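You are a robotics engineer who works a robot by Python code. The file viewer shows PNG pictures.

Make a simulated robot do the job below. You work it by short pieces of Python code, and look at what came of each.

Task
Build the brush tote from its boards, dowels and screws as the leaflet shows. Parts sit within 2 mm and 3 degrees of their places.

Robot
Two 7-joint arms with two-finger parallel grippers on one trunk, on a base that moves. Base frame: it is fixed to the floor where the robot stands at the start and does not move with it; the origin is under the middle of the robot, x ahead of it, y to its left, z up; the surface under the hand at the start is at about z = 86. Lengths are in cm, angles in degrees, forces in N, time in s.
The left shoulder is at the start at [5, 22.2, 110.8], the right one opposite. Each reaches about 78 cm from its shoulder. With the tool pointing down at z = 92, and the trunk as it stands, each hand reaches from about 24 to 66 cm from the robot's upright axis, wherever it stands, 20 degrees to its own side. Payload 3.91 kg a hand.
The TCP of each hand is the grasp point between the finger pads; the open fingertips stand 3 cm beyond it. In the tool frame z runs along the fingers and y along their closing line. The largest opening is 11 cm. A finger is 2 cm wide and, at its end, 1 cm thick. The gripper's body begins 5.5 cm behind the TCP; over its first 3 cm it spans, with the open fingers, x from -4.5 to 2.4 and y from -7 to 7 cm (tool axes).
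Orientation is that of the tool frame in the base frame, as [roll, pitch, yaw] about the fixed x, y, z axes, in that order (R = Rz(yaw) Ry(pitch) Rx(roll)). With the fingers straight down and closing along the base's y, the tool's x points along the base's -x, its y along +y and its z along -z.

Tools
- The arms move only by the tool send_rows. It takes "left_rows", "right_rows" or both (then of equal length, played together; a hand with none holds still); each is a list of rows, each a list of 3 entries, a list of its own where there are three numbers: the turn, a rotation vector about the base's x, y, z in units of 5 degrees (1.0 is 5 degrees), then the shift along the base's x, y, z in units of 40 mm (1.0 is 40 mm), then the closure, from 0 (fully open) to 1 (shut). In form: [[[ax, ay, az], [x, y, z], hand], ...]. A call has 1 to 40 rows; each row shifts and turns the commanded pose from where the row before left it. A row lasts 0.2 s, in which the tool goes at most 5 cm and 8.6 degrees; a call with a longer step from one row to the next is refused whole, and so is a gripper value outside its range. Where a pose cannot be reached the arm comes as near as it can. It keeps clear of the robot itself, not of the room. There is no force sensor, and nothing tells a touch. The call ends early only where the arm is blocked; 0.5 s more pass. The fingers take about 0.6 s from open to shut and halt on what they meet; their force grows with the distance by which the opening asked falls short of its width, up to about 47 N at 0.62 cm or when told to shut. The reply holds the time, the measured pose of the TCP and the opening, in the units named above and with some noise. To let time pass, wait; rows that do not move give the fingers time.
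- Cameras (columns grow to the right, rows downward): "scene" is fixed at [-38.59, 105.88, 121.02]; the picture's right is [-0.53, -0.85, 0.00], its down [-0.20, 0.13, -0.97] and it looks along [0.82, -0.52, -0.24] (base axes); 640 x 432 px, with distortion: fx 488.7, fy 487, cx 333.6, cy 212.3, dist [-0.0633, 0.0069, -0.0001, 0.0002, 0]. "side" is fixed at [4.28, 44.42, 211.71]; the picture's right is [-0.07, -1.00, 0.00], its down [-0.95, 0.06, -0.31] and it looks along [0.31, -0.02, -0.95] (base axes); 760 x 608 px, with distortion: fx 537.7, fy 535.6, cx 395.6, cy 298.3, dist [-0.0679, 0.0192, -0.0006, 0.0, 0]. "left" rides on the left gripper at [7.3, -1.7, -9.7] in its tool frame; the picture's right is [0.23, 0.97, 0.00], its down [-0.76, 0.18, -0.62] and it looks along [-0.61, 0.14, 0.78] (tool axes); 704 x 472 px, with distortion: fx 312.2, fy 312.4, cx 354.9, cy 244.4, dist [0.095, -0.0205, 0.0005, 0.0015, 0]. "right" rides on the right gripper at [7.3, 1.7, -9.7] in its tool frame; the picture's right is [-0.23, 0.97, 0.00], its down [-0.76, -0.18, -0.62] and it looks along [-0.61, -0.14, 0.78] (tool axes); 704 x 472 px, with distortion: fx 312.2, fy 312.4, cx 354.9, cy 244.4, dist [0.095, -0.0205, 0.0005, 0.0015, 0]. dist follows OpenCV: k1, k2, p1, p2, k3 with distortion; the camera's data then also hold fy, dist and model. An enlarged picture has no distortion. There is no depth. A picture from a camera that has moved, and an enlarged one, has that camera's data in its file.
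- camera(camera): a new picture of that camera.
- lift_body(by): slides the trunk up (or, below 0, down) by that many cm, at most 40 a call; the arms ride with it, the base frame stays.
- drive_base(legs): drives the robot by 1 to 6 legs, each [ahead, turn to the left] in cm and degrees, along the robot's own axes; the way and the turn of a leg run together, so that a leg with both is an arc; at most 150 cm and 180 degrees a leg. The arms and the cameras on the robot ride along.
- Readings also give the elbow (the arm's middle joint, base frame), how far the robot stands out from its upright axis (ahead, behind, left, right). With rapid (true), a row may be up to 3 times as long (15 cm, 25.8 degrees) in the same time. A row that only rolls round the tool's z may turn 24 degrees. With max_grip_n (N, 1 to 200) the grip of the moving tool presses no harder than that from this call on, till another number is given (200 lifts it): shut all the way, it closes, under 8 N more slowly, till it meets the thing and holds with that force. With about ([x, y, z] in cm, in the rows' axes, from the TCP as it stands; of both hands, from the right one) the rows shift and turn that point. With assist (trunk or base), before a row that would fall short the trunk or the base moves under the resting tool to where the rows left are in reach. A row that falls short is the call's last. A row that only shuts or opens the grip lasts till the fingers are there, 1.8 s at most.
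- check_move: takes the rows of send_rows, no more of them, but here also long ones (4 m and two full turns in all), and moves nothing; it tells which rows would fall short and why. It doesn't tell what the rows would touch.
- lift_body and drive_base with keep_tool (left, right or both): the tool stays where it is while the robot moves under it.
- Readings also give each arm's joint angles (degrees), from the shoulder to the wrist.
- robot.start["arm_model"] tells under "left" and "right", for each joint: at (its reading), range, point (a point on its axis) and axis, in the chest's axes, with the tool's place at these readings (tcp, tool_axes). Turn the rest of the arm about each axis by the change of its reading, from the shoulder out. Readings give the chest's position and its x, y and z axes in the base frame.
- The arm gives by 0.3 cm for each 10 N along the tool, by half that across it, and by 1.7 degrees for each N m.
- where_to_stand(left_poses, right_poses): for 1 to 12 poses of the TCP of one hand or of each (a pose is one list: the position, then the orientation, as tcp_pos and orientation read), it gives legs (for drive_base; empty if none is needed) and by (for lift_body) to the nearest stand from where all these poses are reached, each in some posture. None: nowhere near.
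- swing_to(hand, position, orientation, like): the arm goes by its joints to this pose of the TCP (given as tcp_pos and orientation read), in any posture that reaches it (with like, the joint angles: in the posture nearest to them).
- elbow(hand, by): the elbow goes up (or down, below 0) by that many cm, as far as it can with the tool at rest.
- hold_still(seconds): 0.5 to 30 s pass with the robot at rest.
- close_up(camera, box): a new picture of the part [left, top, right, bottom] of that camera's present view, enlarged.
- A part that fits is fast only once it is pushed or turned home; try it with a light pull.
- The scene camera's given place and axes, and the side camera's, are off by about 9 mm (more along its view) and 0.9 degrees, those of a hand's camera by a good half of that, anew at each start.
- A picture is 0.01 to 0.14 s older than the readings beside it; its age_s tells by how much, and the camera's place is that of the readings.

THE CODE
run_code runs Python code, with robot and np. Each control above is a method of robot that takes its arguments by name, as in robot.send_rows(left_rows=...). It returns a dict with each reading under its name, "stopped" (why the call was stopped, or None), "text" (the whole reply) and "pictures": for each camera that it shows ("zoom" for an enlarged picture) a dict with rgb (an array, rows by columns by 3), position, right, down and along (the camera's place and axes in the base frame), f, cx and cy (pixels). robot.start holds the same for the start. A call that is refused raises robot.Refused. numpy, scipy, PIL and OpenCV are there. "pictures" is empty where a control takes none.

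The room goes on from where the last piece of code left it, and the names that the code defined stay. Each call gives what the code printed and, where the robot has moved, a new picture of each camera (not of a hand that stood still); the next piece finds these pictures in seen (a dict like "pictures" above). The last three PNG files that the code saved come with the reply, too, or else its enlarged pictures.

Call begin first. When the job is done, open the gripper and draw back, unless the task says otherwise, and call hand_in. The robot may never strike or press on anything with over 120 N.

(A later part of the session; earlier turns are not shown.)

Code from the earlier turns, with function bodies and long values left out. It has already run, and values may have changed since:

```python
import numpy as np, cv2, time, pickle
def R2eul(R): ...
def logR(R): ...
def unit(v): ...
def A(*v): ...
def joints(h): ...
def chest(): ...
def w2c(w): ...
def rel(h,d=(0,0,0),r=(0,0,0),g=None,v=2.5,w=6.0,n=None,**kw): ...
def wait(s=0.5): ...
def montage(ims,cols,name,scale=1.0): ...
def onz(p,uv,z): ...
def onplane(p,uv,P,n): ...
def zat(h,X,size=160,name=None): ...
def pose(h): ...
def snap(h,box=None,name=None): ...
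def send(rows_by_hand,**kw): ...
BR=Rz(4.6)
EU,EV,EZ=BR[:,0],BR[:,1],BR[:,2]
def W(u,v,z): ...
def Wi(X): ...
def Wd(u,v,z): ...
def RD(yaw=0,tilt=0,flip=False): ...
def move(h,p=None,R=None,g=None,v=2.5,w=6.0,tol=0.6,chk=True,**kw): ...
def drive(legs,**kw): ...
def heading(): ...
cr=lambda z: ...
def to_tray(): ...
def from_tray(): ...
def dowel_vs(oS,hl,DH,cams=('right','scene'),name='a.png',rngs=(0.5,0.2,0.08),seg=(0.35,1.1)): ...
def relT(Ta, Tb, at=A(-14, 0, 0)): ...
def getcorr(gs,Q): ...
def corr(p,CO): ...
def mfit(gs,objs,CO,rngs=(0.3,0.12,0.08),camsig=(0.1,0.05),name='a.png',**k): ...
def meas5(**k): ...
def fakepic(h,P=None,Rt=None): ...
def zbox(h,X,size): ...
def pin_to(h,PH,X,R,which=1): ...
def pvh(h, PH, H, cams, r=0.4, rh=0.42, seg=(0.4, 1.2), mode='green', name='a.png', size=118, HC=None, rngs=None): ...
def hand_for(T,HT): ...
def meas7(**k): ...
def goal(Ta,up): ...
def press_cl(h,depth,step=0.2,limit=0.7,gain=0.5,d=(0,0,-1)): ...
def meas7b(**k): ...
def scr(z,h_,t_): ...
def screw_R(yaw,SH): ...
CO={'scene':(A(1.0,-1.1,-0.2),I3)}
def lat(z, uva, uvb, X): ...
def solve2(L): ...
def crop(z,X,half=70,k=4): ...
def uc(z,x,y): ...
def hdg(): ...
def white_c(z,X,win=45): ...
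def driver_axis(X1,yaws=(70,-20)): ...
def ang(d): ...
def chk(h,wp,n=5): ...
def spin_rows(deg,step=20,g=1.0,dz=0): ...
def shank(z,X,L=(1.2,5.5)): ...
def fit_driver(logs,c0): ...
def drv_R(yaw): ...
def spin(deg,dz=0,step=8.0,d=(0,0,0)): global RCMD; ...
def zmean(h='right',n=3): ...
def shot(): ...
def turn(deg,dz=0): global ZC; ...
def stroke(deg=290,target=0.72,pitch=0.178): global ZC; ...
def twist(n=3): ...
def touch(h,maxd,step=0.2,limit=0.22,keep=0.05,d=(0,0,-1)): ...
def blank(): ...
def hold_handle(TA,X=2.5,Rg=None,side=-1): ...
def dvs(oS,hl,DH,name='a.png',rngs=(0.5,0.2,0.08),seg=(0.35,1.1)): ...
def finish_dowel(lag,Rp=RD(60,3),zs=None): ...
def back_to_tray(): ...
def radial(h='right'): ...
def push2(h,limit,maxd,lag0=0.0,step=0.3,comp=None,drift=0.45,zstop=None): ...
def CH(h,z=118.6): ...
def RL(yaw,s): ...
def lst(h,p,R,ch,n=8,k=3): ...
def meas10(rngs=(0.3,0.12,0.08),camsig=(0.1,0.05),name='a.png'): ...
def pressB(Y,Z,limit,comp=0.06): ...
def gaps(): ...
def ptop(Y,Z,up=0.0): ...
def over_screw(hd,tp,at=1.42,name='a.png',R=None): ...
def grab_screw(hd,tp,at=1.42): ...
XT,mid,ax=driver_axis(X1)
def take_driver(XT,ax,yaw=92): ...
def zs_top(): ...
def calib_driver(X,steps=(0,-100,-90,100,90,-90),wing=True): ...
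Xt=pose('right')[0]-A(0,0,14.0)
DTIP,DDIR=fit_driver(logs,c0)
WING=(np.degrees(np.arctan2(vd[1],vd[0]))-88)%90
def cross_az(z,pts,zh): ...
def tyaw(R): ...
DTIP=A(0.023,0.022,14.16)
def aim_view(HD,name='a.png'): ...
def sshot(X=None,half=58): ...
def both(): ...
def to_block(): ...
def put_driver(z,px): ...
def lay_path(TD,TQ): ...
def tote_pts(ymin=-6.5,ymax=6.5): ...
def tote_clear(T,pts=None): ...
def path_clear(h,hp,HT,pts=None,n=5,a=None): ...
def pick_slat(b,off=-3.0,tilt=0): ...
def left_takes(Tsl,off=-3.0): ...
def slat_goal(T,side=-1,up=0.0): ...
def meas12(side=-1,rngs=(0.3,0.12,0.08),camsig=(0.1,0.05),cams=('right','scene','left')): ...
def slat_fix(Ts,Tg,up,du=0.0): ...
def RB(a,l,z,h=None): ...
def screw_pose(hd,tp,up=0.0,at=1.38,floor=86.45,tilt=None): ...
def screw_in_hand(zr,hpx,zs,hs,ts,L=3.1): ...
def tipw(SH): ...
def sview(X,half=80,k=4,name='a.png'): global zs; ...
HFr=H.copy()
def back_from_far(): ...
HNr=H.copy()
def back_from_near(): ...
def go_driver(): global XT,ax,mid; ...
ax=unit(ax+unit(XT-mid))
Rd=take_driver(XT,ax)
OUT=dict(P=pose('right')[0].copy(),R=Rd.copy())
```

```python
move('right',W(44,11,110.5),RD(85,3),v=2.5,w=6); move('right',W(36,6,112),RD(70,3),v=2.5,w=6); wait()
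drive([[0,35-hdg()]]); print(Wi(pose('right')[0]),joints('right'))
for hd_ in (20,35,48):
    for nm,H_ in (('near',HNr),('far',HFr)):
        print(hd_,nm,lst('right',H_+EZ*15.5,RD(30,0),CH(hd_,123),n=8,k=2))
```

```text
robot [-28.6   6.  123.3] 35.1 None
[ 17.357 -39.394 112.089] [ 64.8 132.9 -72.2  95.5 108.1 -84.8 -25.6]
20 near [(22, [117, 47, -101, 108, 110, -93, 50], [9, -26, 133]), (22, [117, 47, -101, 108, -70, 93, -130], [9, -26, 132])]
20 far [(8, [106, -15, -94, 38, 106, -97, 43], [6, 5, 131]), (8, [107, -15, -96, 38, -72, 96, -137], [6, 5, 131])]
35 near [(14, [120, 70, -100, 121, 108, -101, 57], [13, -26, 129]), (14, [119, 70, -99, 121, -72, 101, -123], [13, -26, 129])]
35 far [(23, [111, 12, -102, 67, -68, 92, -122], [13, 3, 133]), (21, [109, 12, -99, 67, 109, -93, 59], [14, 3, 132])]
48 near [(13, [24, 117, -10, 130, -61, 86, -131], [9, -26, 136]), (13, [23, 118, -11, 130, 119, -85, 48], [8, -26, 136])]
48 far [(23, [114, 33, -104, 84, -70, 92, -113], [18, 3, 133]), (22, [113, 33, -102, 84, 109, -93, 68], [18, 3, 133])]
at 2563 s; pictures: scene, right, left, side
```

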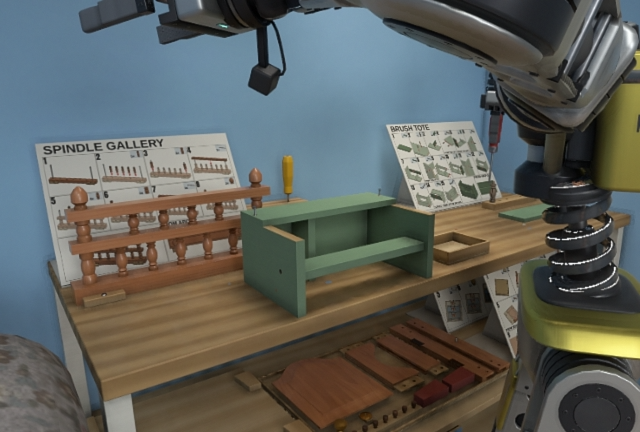

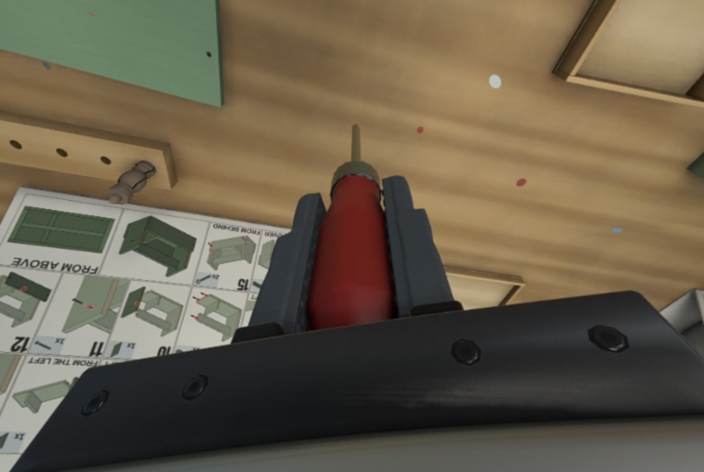

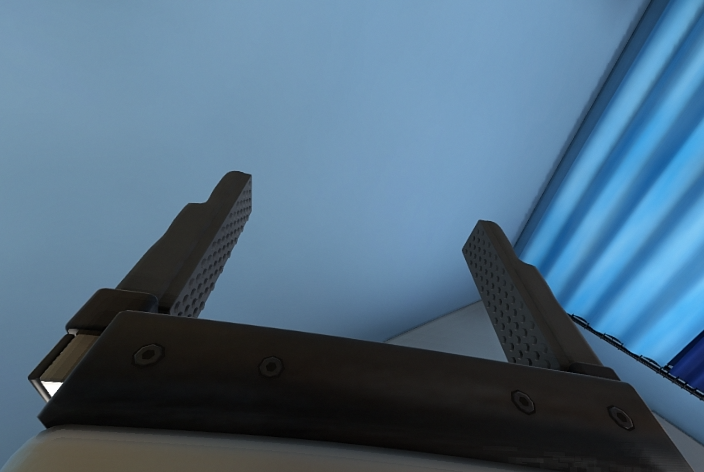

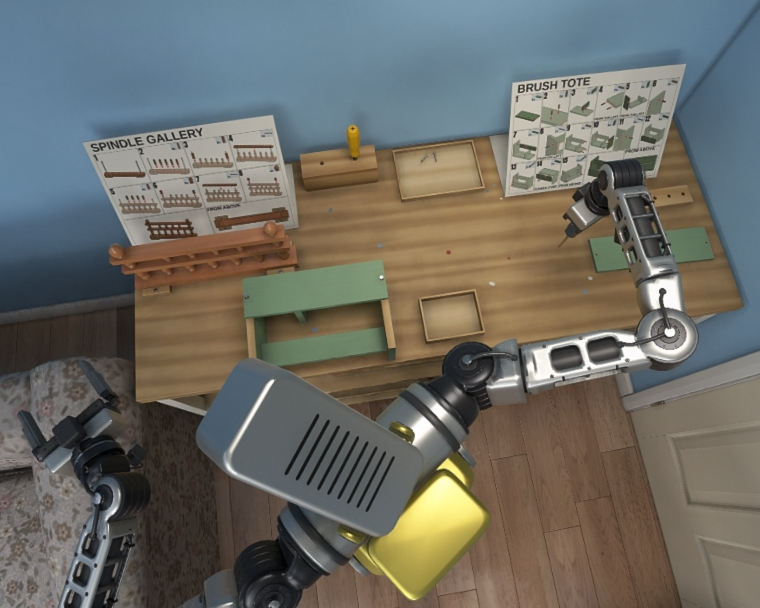

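```python
Xt=W(17,13,104.5)
wp=[(W(21,-20,118),RD(60,3)),(Xt+EZ*14.16,RD(120,0))]
if chk('right',wp):
    for P_,R_ in wp: move('right',P_,R_,v=3,w=8)
    wait(); print(joints('right'),chest()[0])
    logs,c0,ims=calib_driver(Xt); montage(ims,6,'a.png'); D_,DDIR=fit_driver(logs,c0); print(D_,DDIR,c0[2]-np.mean([l[2][2] for l in logs]))
```

```text
every row is in reach
[ 106.2   47.6  -83.1  104.1  105.2 -105.6  -26. ] [  0.01  43.66 123.47]
  yaw 120 q7 -26 r 0.285 tip z 104.77
  yaw 20 q7 72 r 0.287 tip z 104.79
  yaw -70 q7 160 r 0.287 tip z 104.81
  yaw 30 q7 63 r 0.285 tip z 104.80
  yaw 120 q7 -26 r 0.284 tip z 104.77
  yaw 30 q7 62 r 0.284 tip z 104.73
[-0.177 -0.053 -0.104] [-0.012 -0.01   0.001  0.021  0.011 -0.011] [ 0.07  0.63 -0.4 ] [ 0.08 -0.17  0.01  0.03 -0.09  0.14]
[-0.053 -0.104 13.85 ] [ 0.011 -0.007  1.   ] 13.85902718611193
at 2579 s; pictures: scene, right, side, a.png
```

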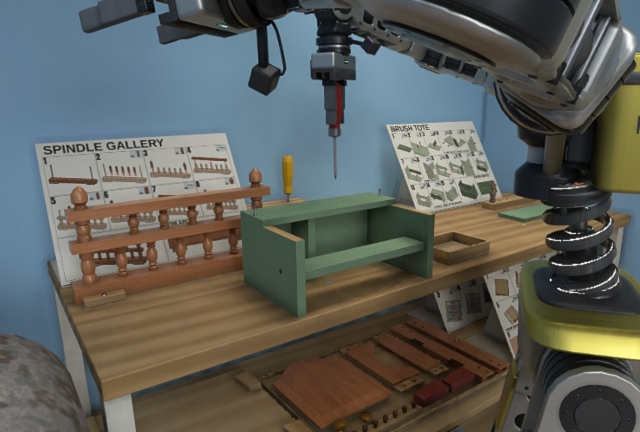

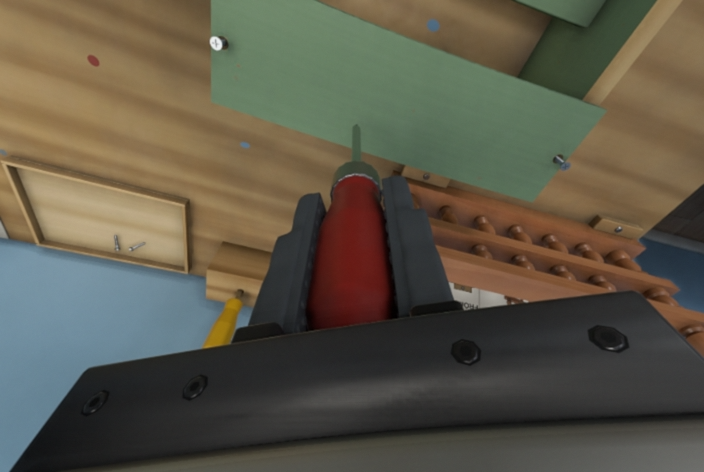

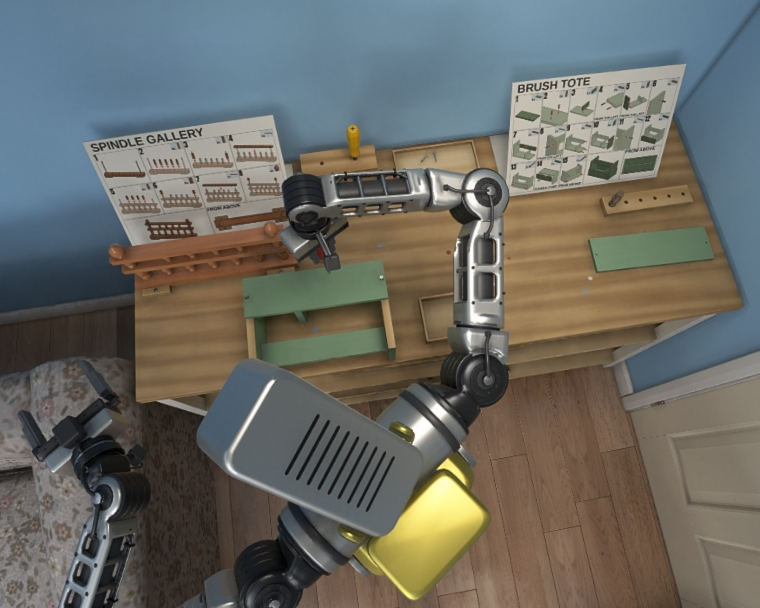

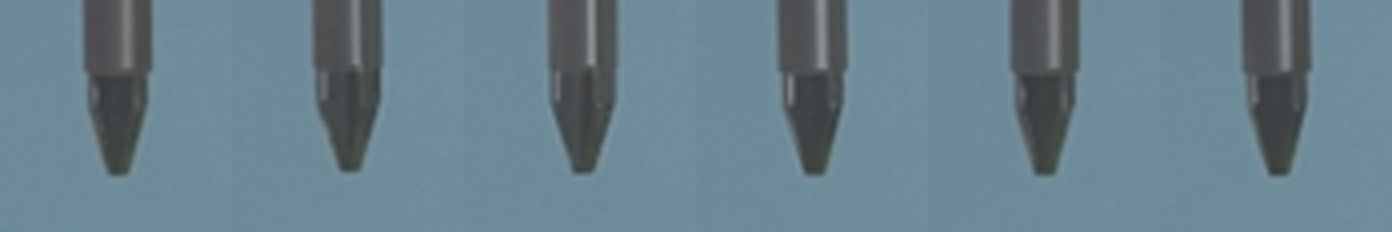

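```python
DTIP=A(D_[0],D_[1],14.0)
def wing_scan(X,steps=(0,-15,-15,-15,-15,-15)):
    ims=[];Y=[];Wd_=[]
    for d in steps:
        if d: send({'right':spin_rows(d)})
        wait(0.5); z=corr(zat('scene',X+A(0,0,2.5),107),CO); tip,dv,f=shank(z,X); P,R=pose('right')
        c=crop(z,tip+A(0,0,0.5),20,6); ims.append(c); g=c.astype(float); bg=np.median(g[:,:20].reshape(-1,3),0); dk=np.clip((bg[2]-g[...,2])/(bg[2]-75),0,1)
        w=np.array([(dk[r]>0.5).sum() for r in range(dk.shape[0])]); end=np.nonzero(w>5)[0].max(); Y.append(tyaw(R)); Wd_.append(w[end-105:end-15].mean())
    Y=np.array(Y); Wd_=np.array(Wd_); print(Y.round(0),Wd_.round(1)); v=BR.T@(X-z['o']); az=np.degrees(np.arctan2(v[1],v[0]))
    best=min(((np.std(Wd_/np.maximum(abs(np.cos(np.radians(Y+w-az))),abs(np.sin(np.radians(Y+w-az)))))),w) for w in np.arange(0,90,1.0)); print('view az',round(az,1),'WING',best); montage(ims,6,'a.png'); return best[1]
WING=wing_scan(Xt)
```

```text
[ 30.  15.   0. -15. -30. -45.] [63.4 67.  51.1 69.8 68.5 63.2]
view az -36.5 WING (np.float64(6.000255618218109), np.float64(7.0))
at 2586 s; pictures: scene, right, side, a.png
```

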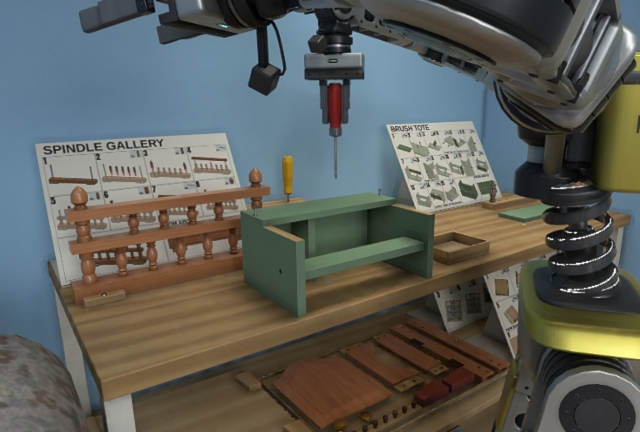

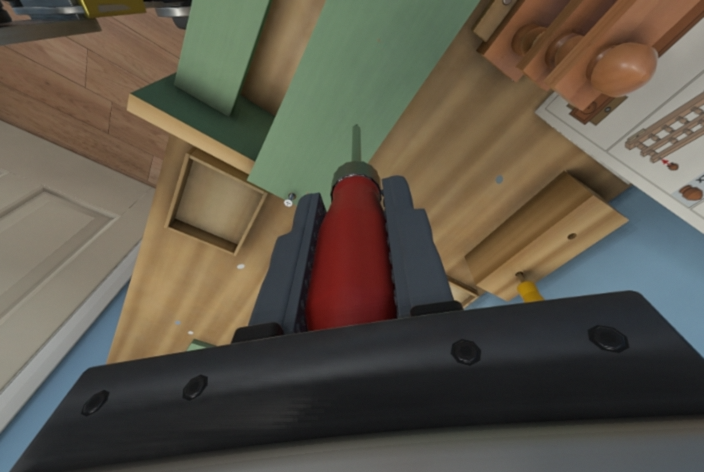

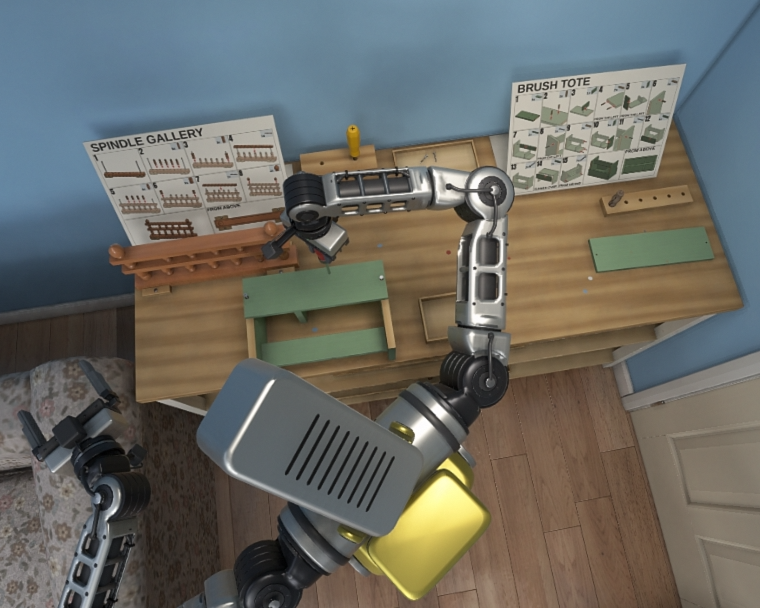

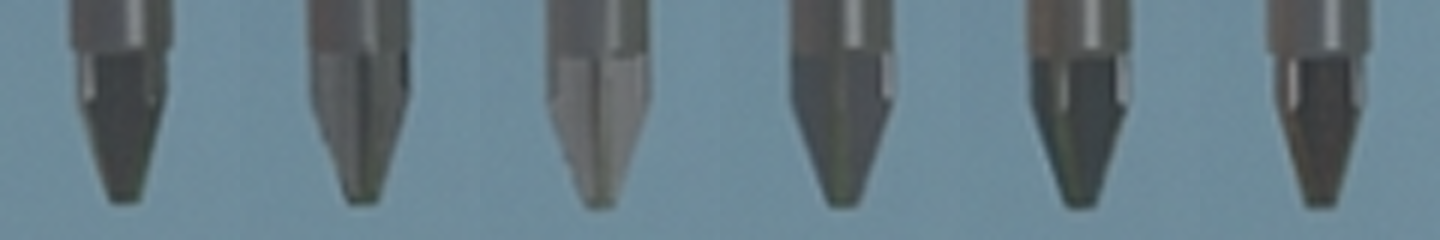

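```python
WING=60.0
HD=HNr+Wd(-0.15,0,1.5)
RCMD=drv_R(60)
wp=[(HD+EZ*3-RCMD@DTIP,RCMD),(HD+EZ*1.0-RCMD@DTIP,RCMD)]
if chk('right',wp,n=8):
    move('right',*wp[0],v=2,w=8); move('right',*wp[1],v=0.8); wait(); print(joints('right'))
    zr,zs,tr=aim_view(HD)
```

```text
every row is in reach
[ 110.1   71.2  -87.2  121.7  107.8 -104.2   28.3]
  shank r 0.294 score 2.2 off 0.13
at 2591 s; pictures: scene, right, side, a.png
```

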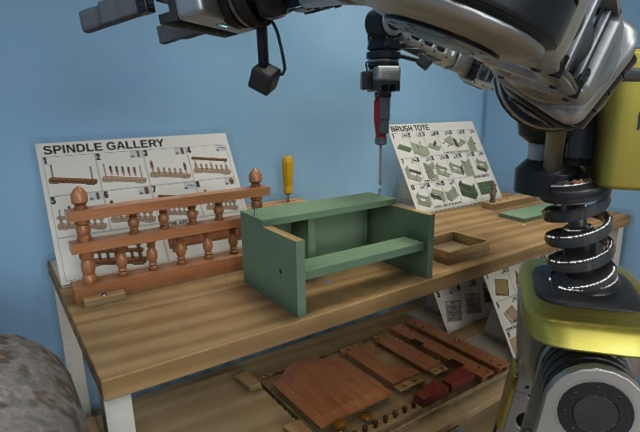

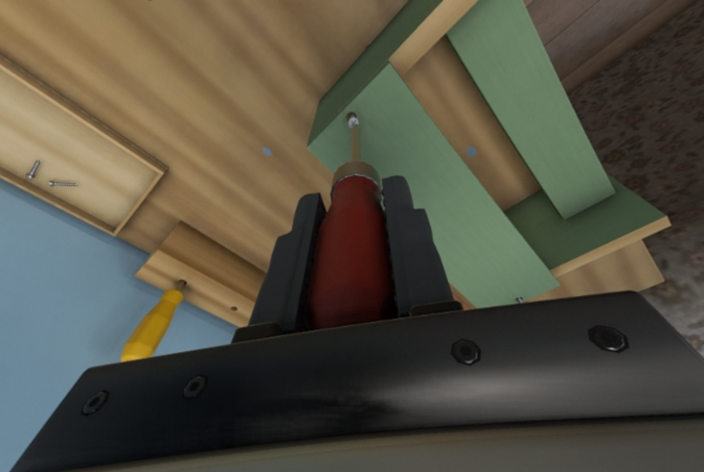

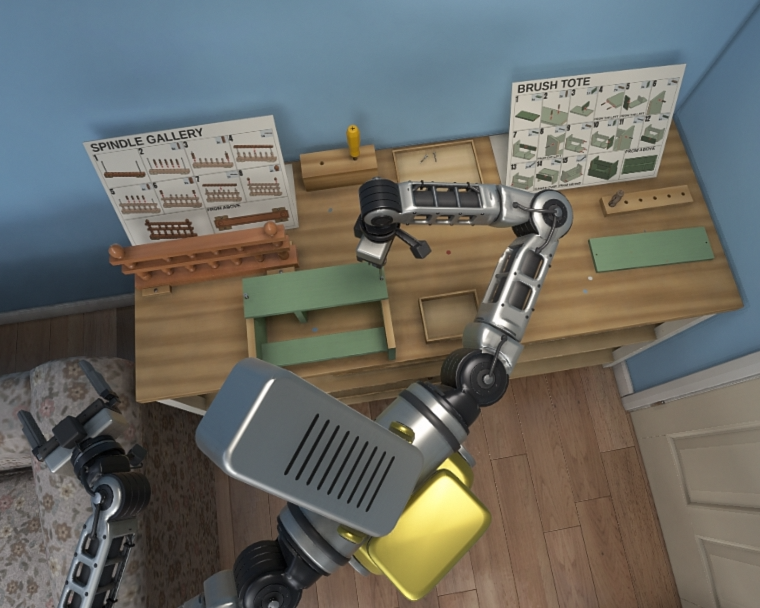

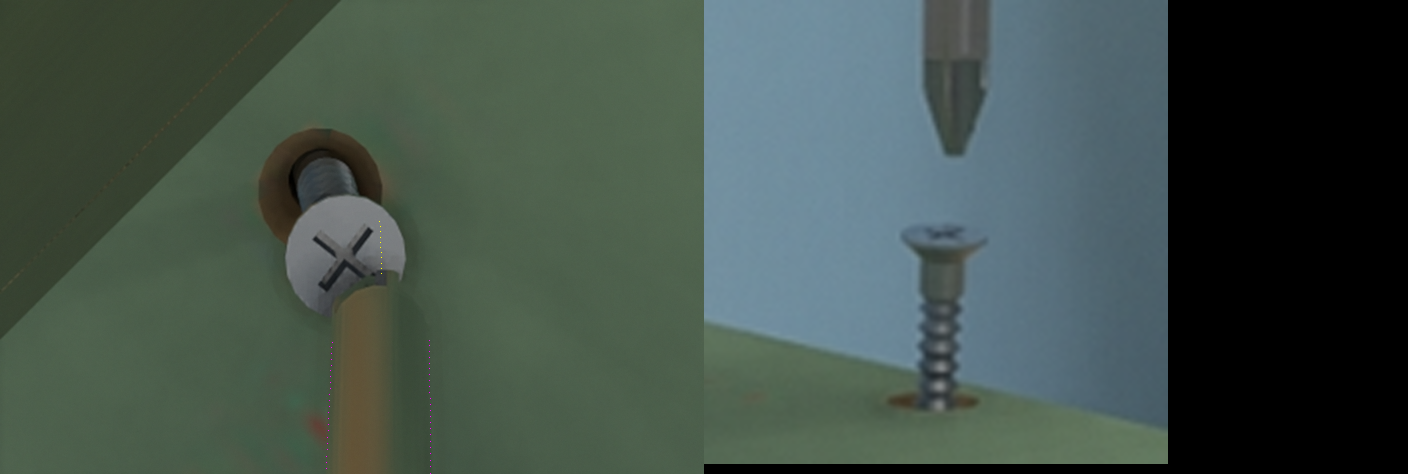

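```python
def aim_off(zr,zs,tr,head_r,tip_s,head_s,HD):
    f=unit((tr-zr['o'])*A(1,1,0)); n=np.cross(EZ,f); hd=onplane(zr,[head_r],tr,f)[0]; L1=(n,(tr-hd)@n,0)
    L2=lat(zs,uc(zs,*tip_s),uc(zs,*head_s),HD); s=solve2([L1,L2]); s[2]=L2[2]; return s
az,cc=cross_az(zr,[(315,234),(376,279),(371,228),(321,289)],HD[2])
s_=aim_off(zr,zs,tr,(346,255),(250,155),(241,235),HD); print(az,BR.T@s_)
yw=tyaw(RCMD); d=((az-WING-yw+45)%90)-45; print('spin',d)
spin(d,dz=-0.3,d=-s_*A(1,1,0)); wait(); print(joints('right'))
zr,zs,tr=aim_view(HD)
```

```text
cross [10.4  6.5] centre [ 15.88   2.39 101.6 ]
   [(np.float64(0.221), 0), (np.float64(-0.069), np.float64(0.728))] -> [-0.211  0.095  0.364]
8.447917849099616 [-0.211  0.095  0.728]
spin -21.549869358300413
[ 109.8   71.5  -87.3  121.9  107.2 -104.    49.1]
  shank r 0.295 score 2.9 off 0.12
at 2592 s; pictures: scene, right, side, a.png
```

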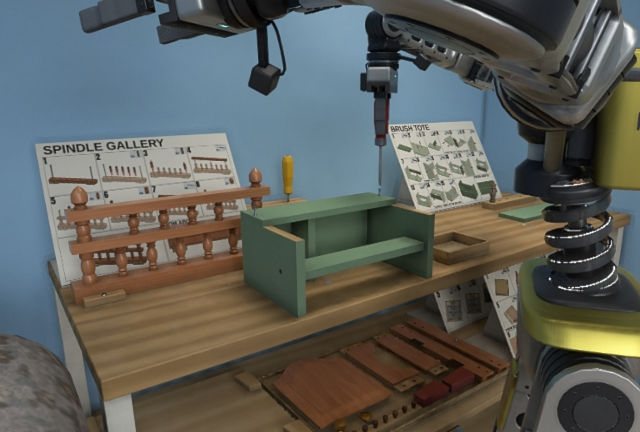

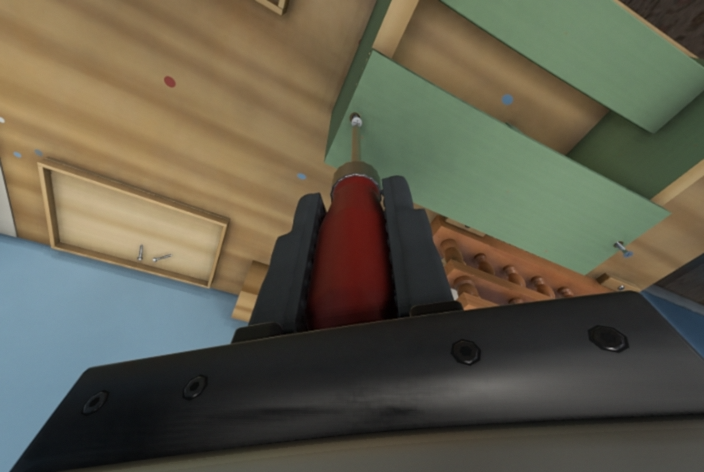

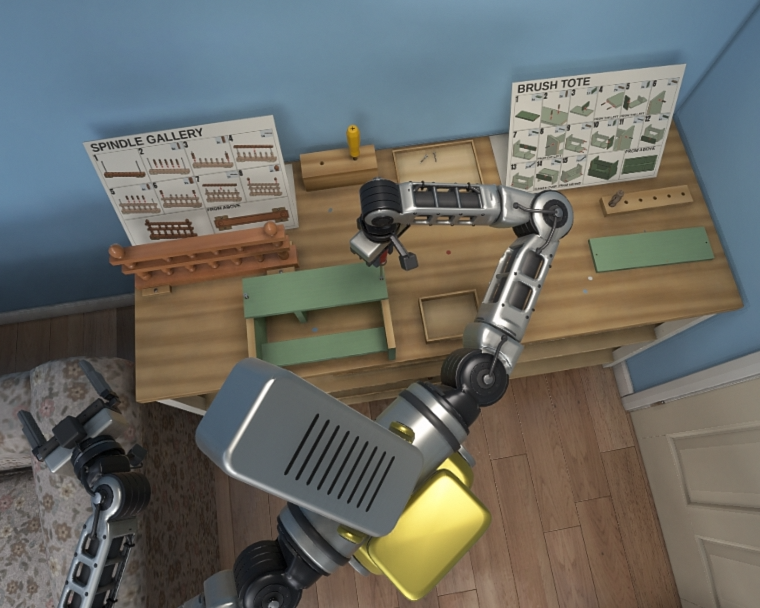

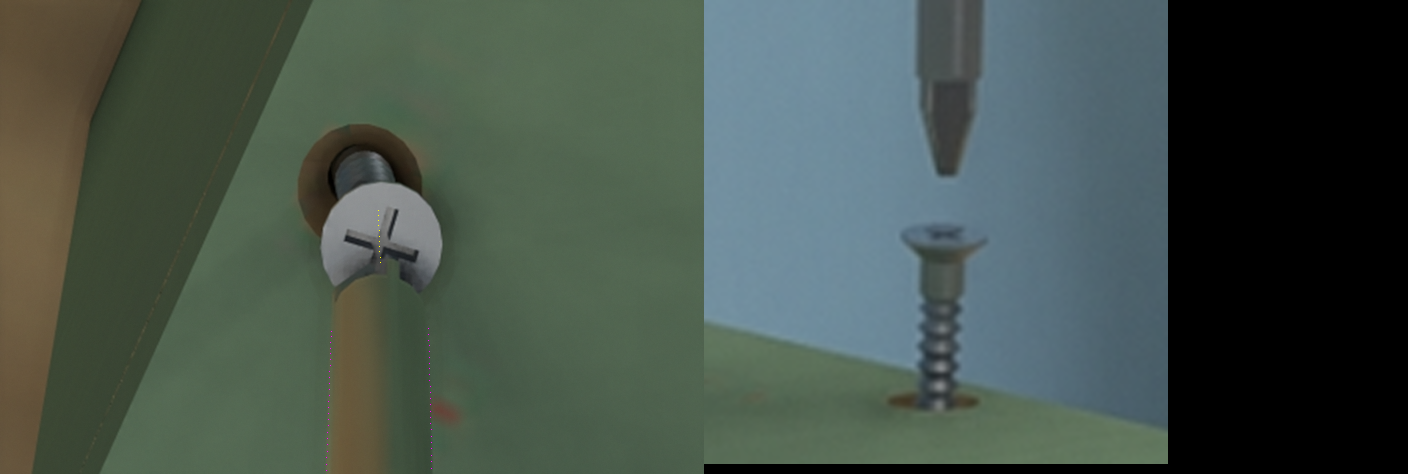

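```python
f=unit((tr-zr['o'])*A(1,1,0)); n=np.cross(EZ,f); Hh=onz(zr,(360,186),HNr[2])[0]; Hd=onz(zr,(381,244),HNr[2]+1.5)[0]
LEAN=solve2([(n,(Hd-Hh)@n,0),lat(zs,uc(zs,241,235),uc(zs,230,401),HD)])*A(1,1,0)
Z0=zmean()[2]; ZC=Z0
ims=[];rs=[]; X_=HD
for dz in (-0.45,-0.25,-0.2):
    rel('right',(0,0,dz),n=2); ZC+=dz; wait(); print('lag',round(zmean(n=2)[2]-ZC,2),Wi(pose('right')[0]+pose('right')[1]@DTIP).round(2)); both()
montage(ims+rs,3,'a.png')
```

```text
[(np.float64(0.127), 0), (np.float64(-0.076), np.float64(1.518))] -> [-0.173  0.053  0.759]
lag 0.01 [ 15.81   2.1  101.85]
lag -0.01 [ 15.84   2.26 101.57]
lag -0.0 [ 15.9    2.17 101.38]
at 2596 s; pictures: scene, right, side, a.png
```

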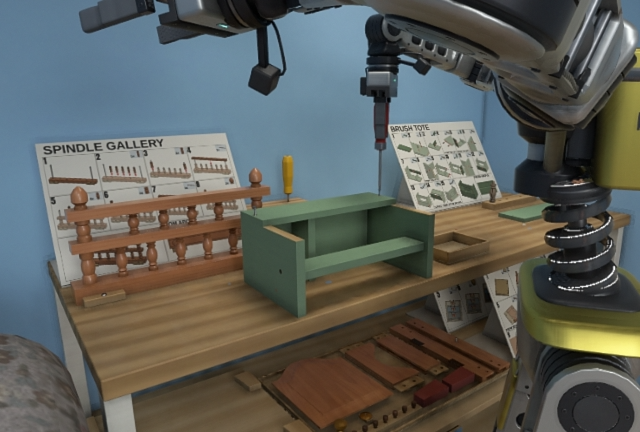

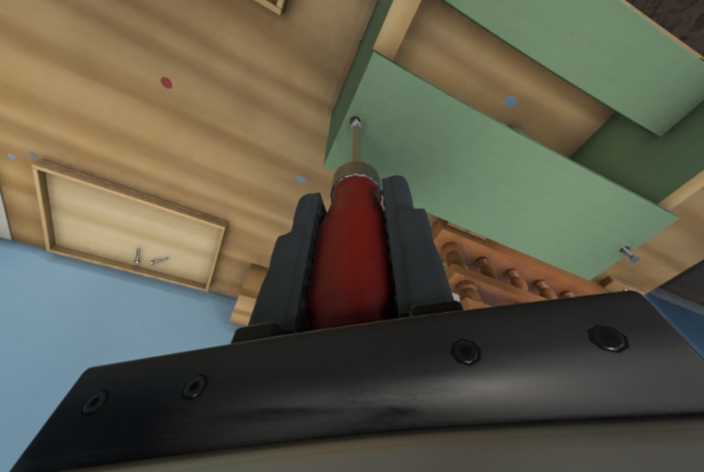

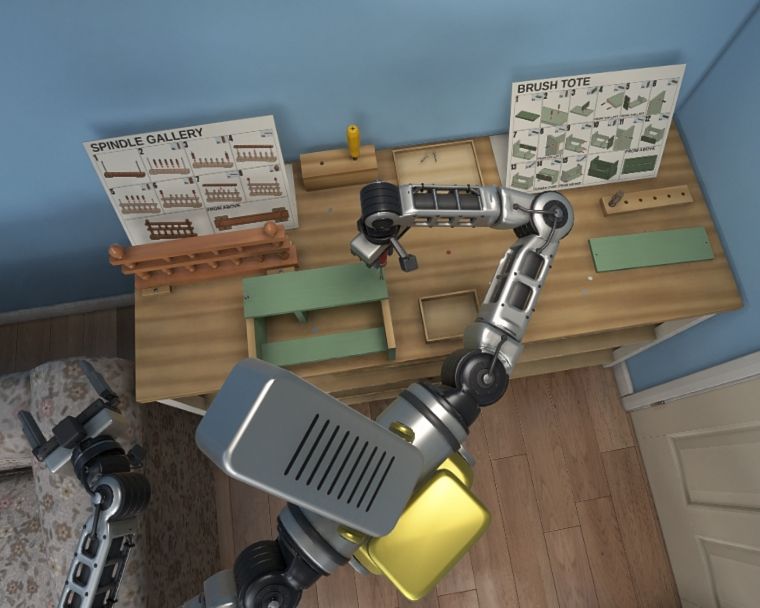

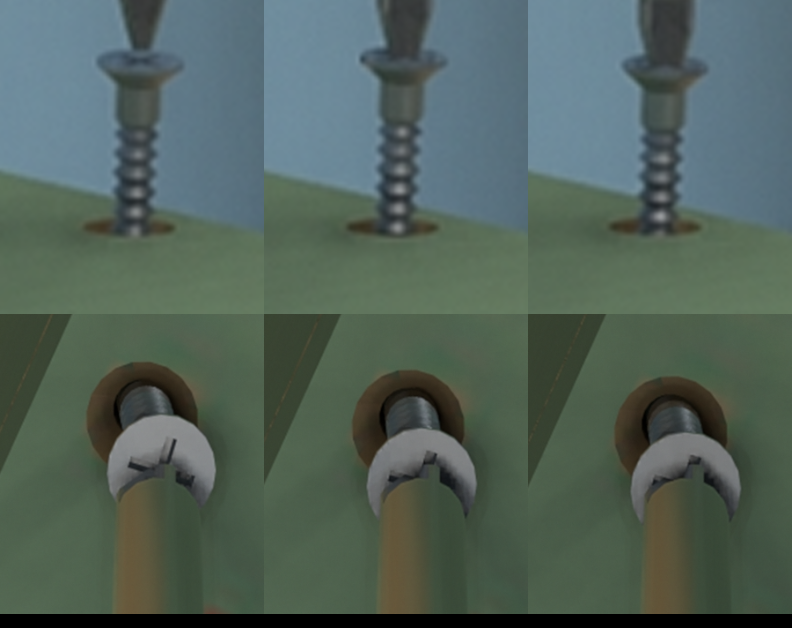

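```python
ims=[];rs=[]
rel('right',-LEAN*0.6+A(0,0,-0.3),n=3); ZC-=0.3; wait(); print('lag',round(zmean(n=2)[2]-ZC,2)); both()
turn(-50,-0.15); both()
turn(-45,-0.12); both()
montage(ims+rs,3,'a.png')
```

```text
lag 0.41
q7 99 lag 0.60 twist 0.4 tilt [-0.  -0.3] tip [ 16.13   2.29 101.53]
q7 144 lag 0.53 twist 0.5 tilt [ 0.2 -0.2] tip [ 15.94   2.17 101.34]
at 2602 s; pictures: scene, right, side, a.png
```

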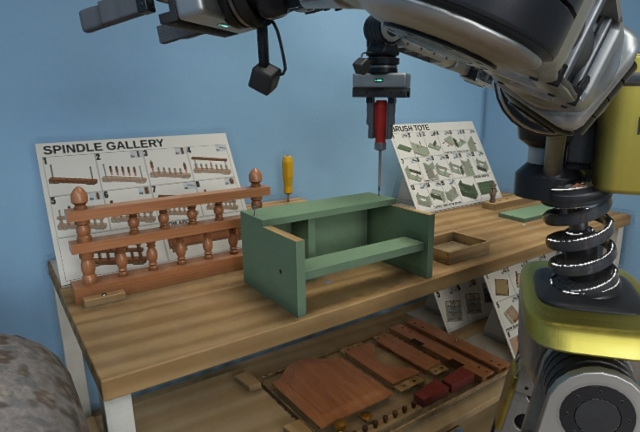

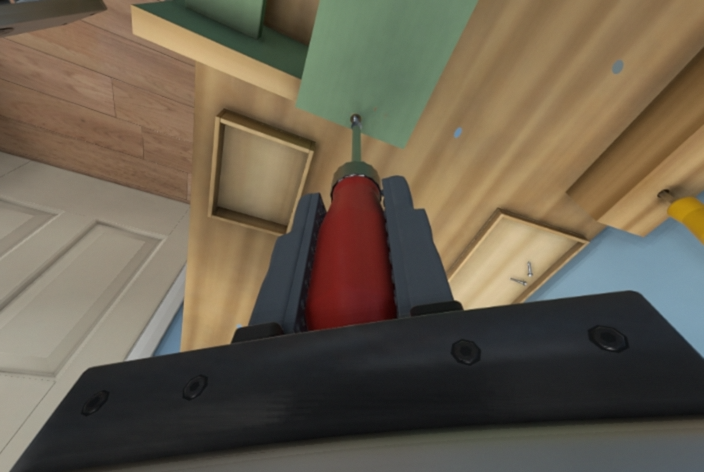

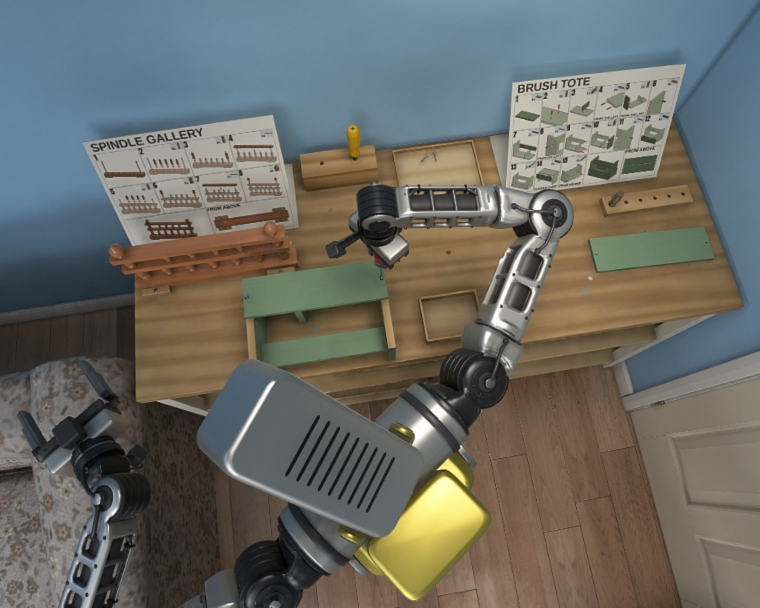

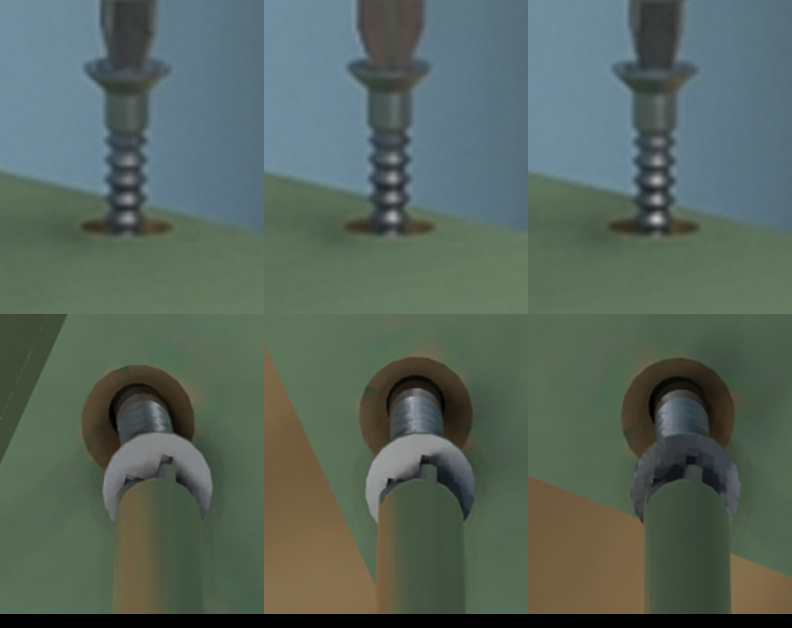

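```python
ims=[];rs=[]
for i in range(3):
    stroke(target=0.8); both()
montage(ims+rs,3,'a.png')
```

```text
q7 142 lag 0.63 twist 0.4 tilt [ 0.1 -0.3] tip [ 16.04   2.3  101.1 ]
q7 142 lag 0.76 twist 0.6 tilt [ 0.2 -0.3] tip [ 16.09   2.25 100.89]
q7 142 lag 0.85 twist 0.5 tilt [-0.1 -0.2] tip [ 15.98   2.18 100.63]
at 2650 s; pictures: scene, right, side, a.png
```

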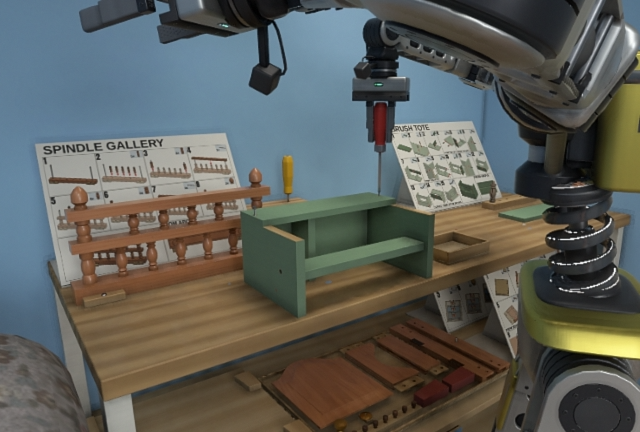

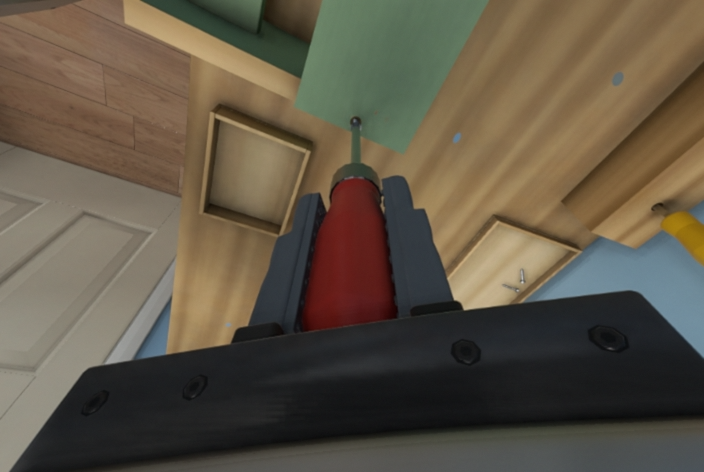

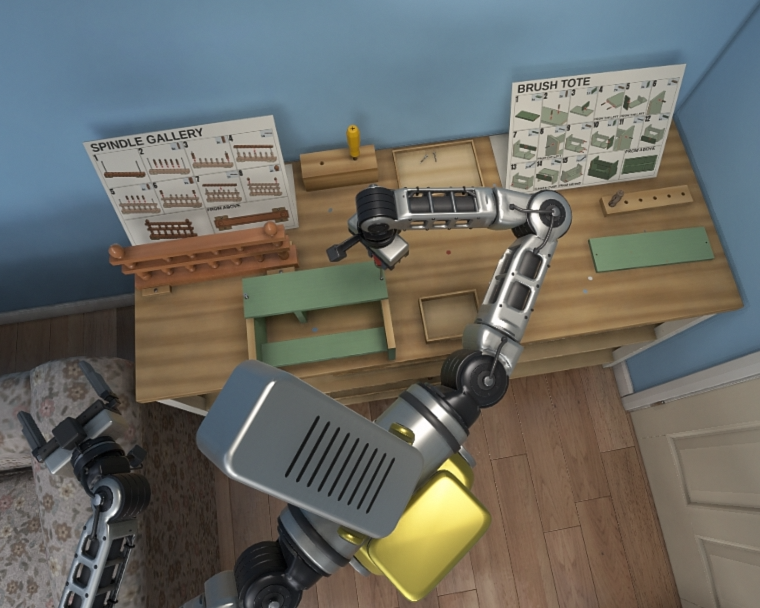

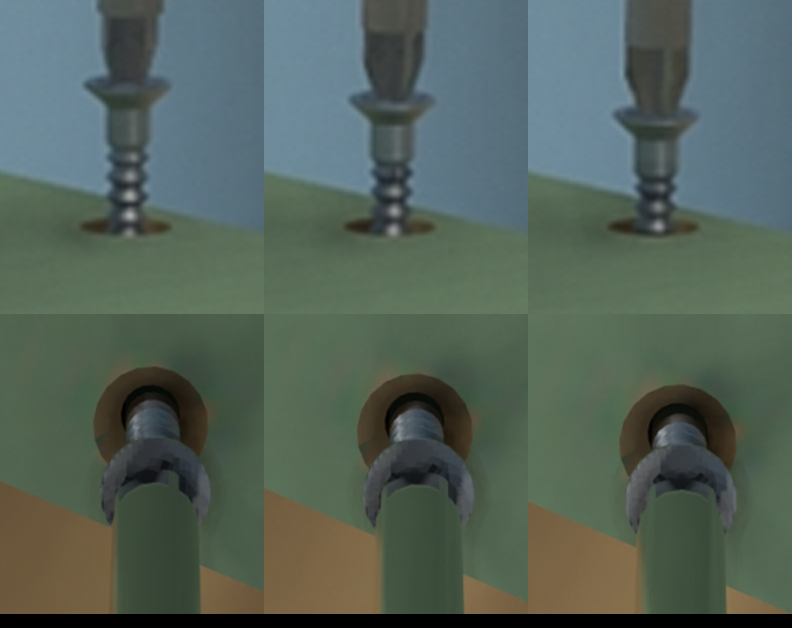

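```python
ims=[];rs=[]
for t in (1.0,1.15,1.3,1.3,1.35):
    stroke(target=t); both()
montage(ims+rs,5,'a.png')
```

```text
q7 142 lag 0.81 twist 0.4 tilt [-0.1 -0.2] tip [ 16.02   2.23 100.25]
q7 142 lag 1.04 twist 0.5 tilt [-0.2 -0.3] tip [ 15.99   2.17 100.14]
q7 142 lag 1.06 twist 0.3 tilt [-0.  -0.5] tip [16.15  2.19 99.81]
q7 142 lag 1.20 twist 0.4 tilt [ 0.1 -0.3] tip [15.85  2.17 99.73]
q7 142 lag 1.33 twist 0.8 tilt [-0.5 -0.6] tip [16.08  2.11 99.73]
at 2731 s; pictures: scene, right, side, a.png
```

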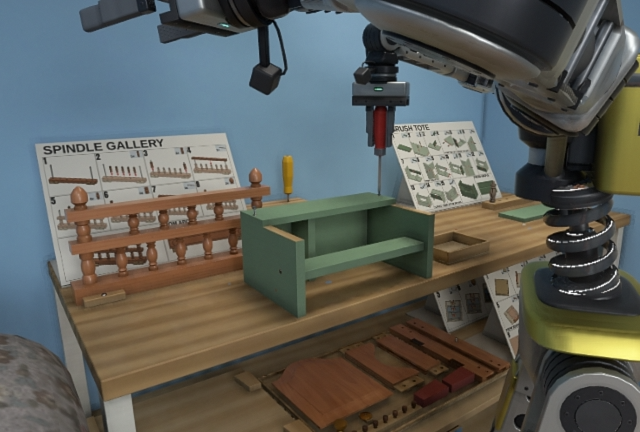

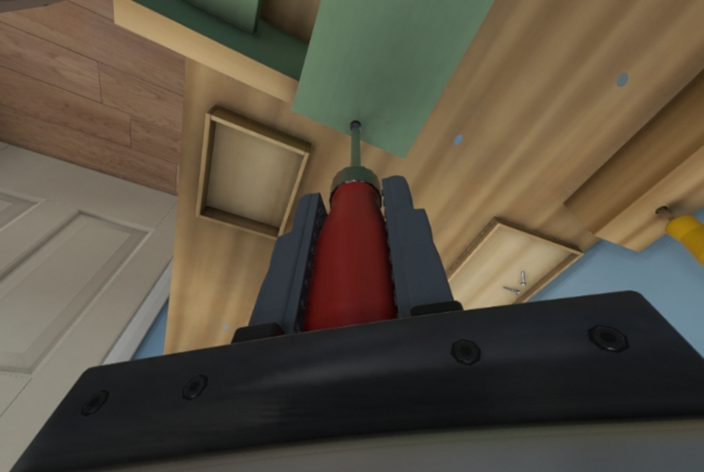

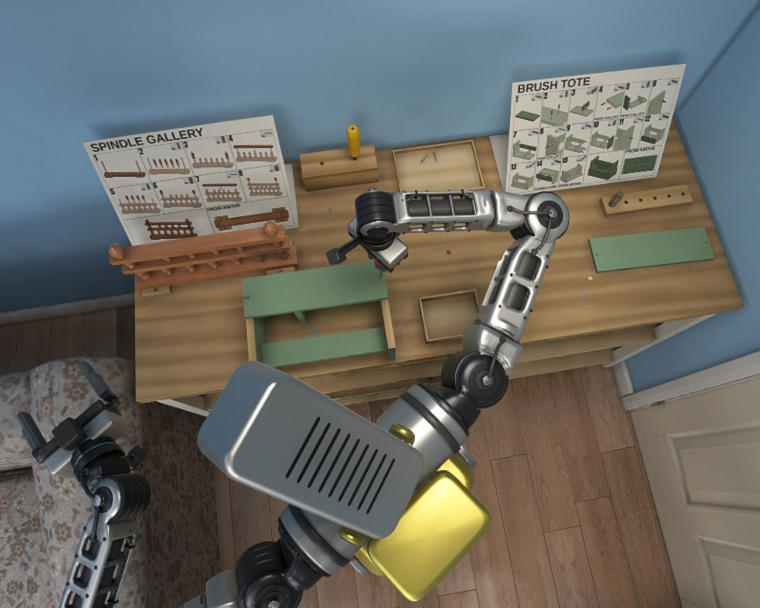

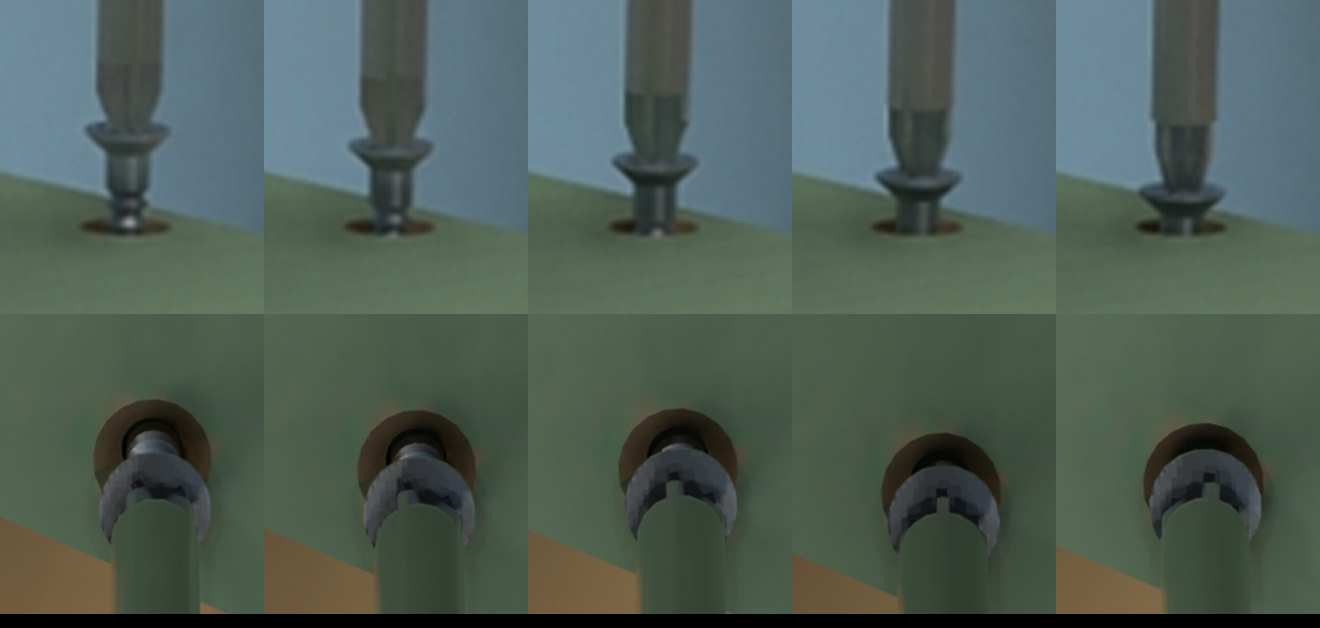

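```python
ims=[];rs=[]
for t in (1.4,1.4):
    stroke(target=t); both()
spin(joints('right')[6]+148); lag=zmean(n=2)[2]-ZC; print(lag)
turn(-90,np.clip(lag-1.4,-0.2,0.2)-0.04); both()
turn(-45,-0.02); both()
montage(ims+rs,4,'a.png')
```

```text
q7 142 lag 1.37 twist 0.7 tilt [ 0.1 -0.7] tip [16.    2.15 99.48]
q7 142 lag 1.37 twist 1.0 tilt [-0.  -0.5] tip [15.95  2.18 99.38]
1.3237887048395436
q7 -59 lag 1.49 twist 0.3 tilt [ 0.7 -0.8] tip [16.22  2.48 99.38]
q7 -14 lag 1.53 twist 0.8 tilt [ 0.2 -1. ] tip [16.07  2.32 99.4 ]
at 2777 s; pictures: scene, right, side, a.png
```

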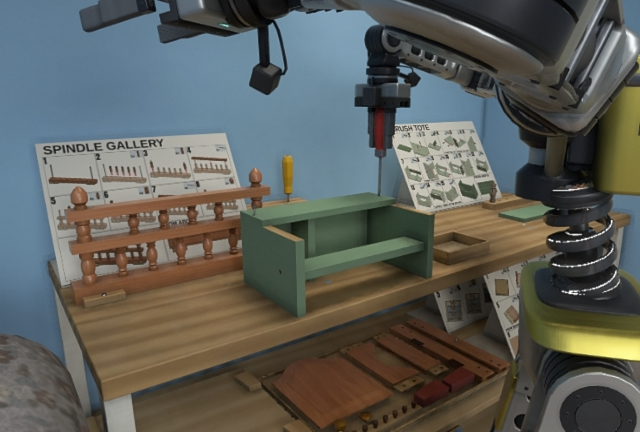

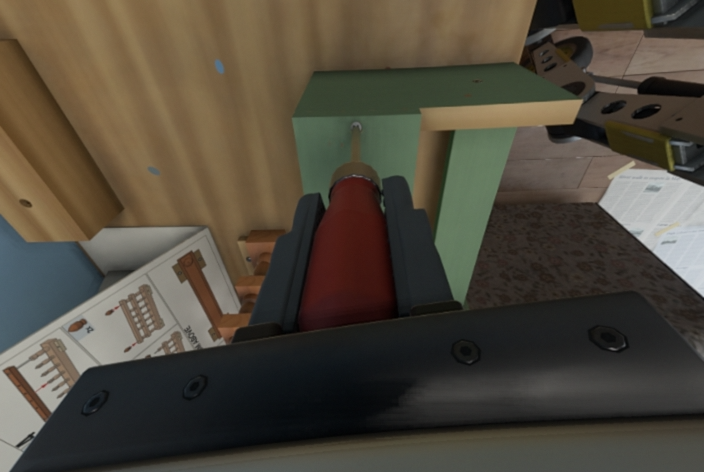

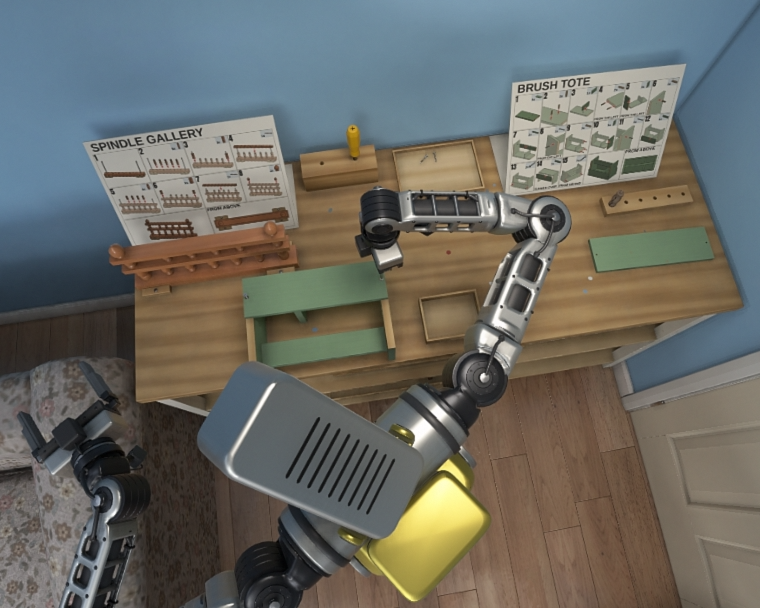

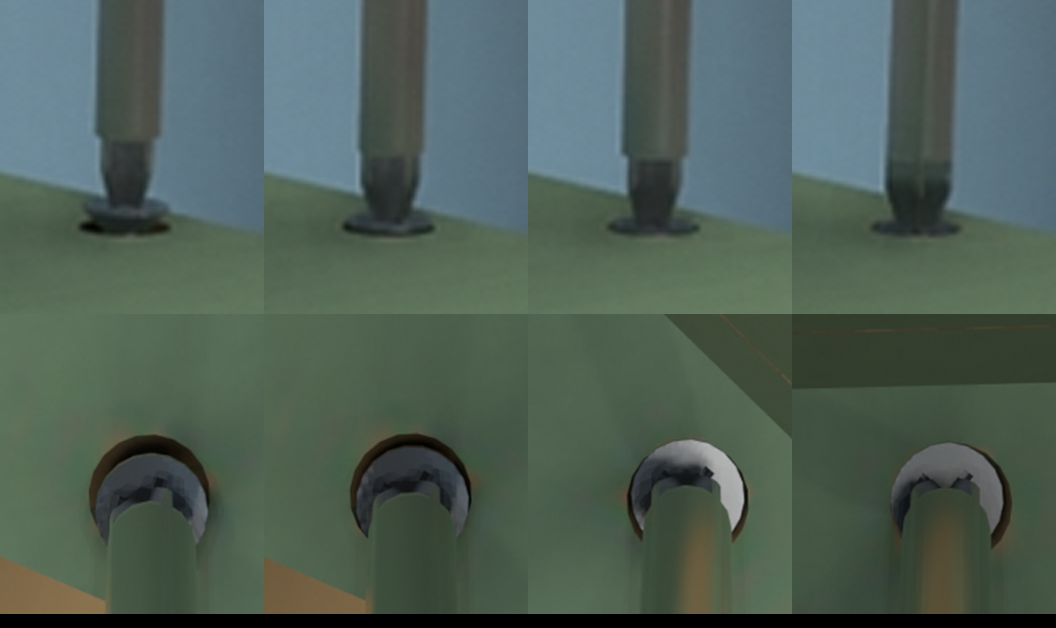

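```python
def seat_steps(n=4,deg=20):
    global ims,rs
    ims=[];rs=[]
    for i in range(n):
        spin(-deg); wait(); E=[]
        for _ in range(3): snap('right',box=[0,0,120,80]); P,R=pose('right'); E.append((P[2]-ZC,logR(R@RCMD.T)[2]))
        E=np.mean(E,0); print('q7 %.0f lag %.2f twist %.2f'%(joints('right')[6],*E)); both()
        if E[1]>1.8: break
    montage(ims+rs,len(ims),'a.png')
seat_steps(3)
```

```text
q7 5 lag 1.45 twist 1.41
q7 26 lag 1.44 twist 1.65
q7 45 lag 1.45 twist 1.67
at 2782 s; pictures: scene, right, side, a.png
```

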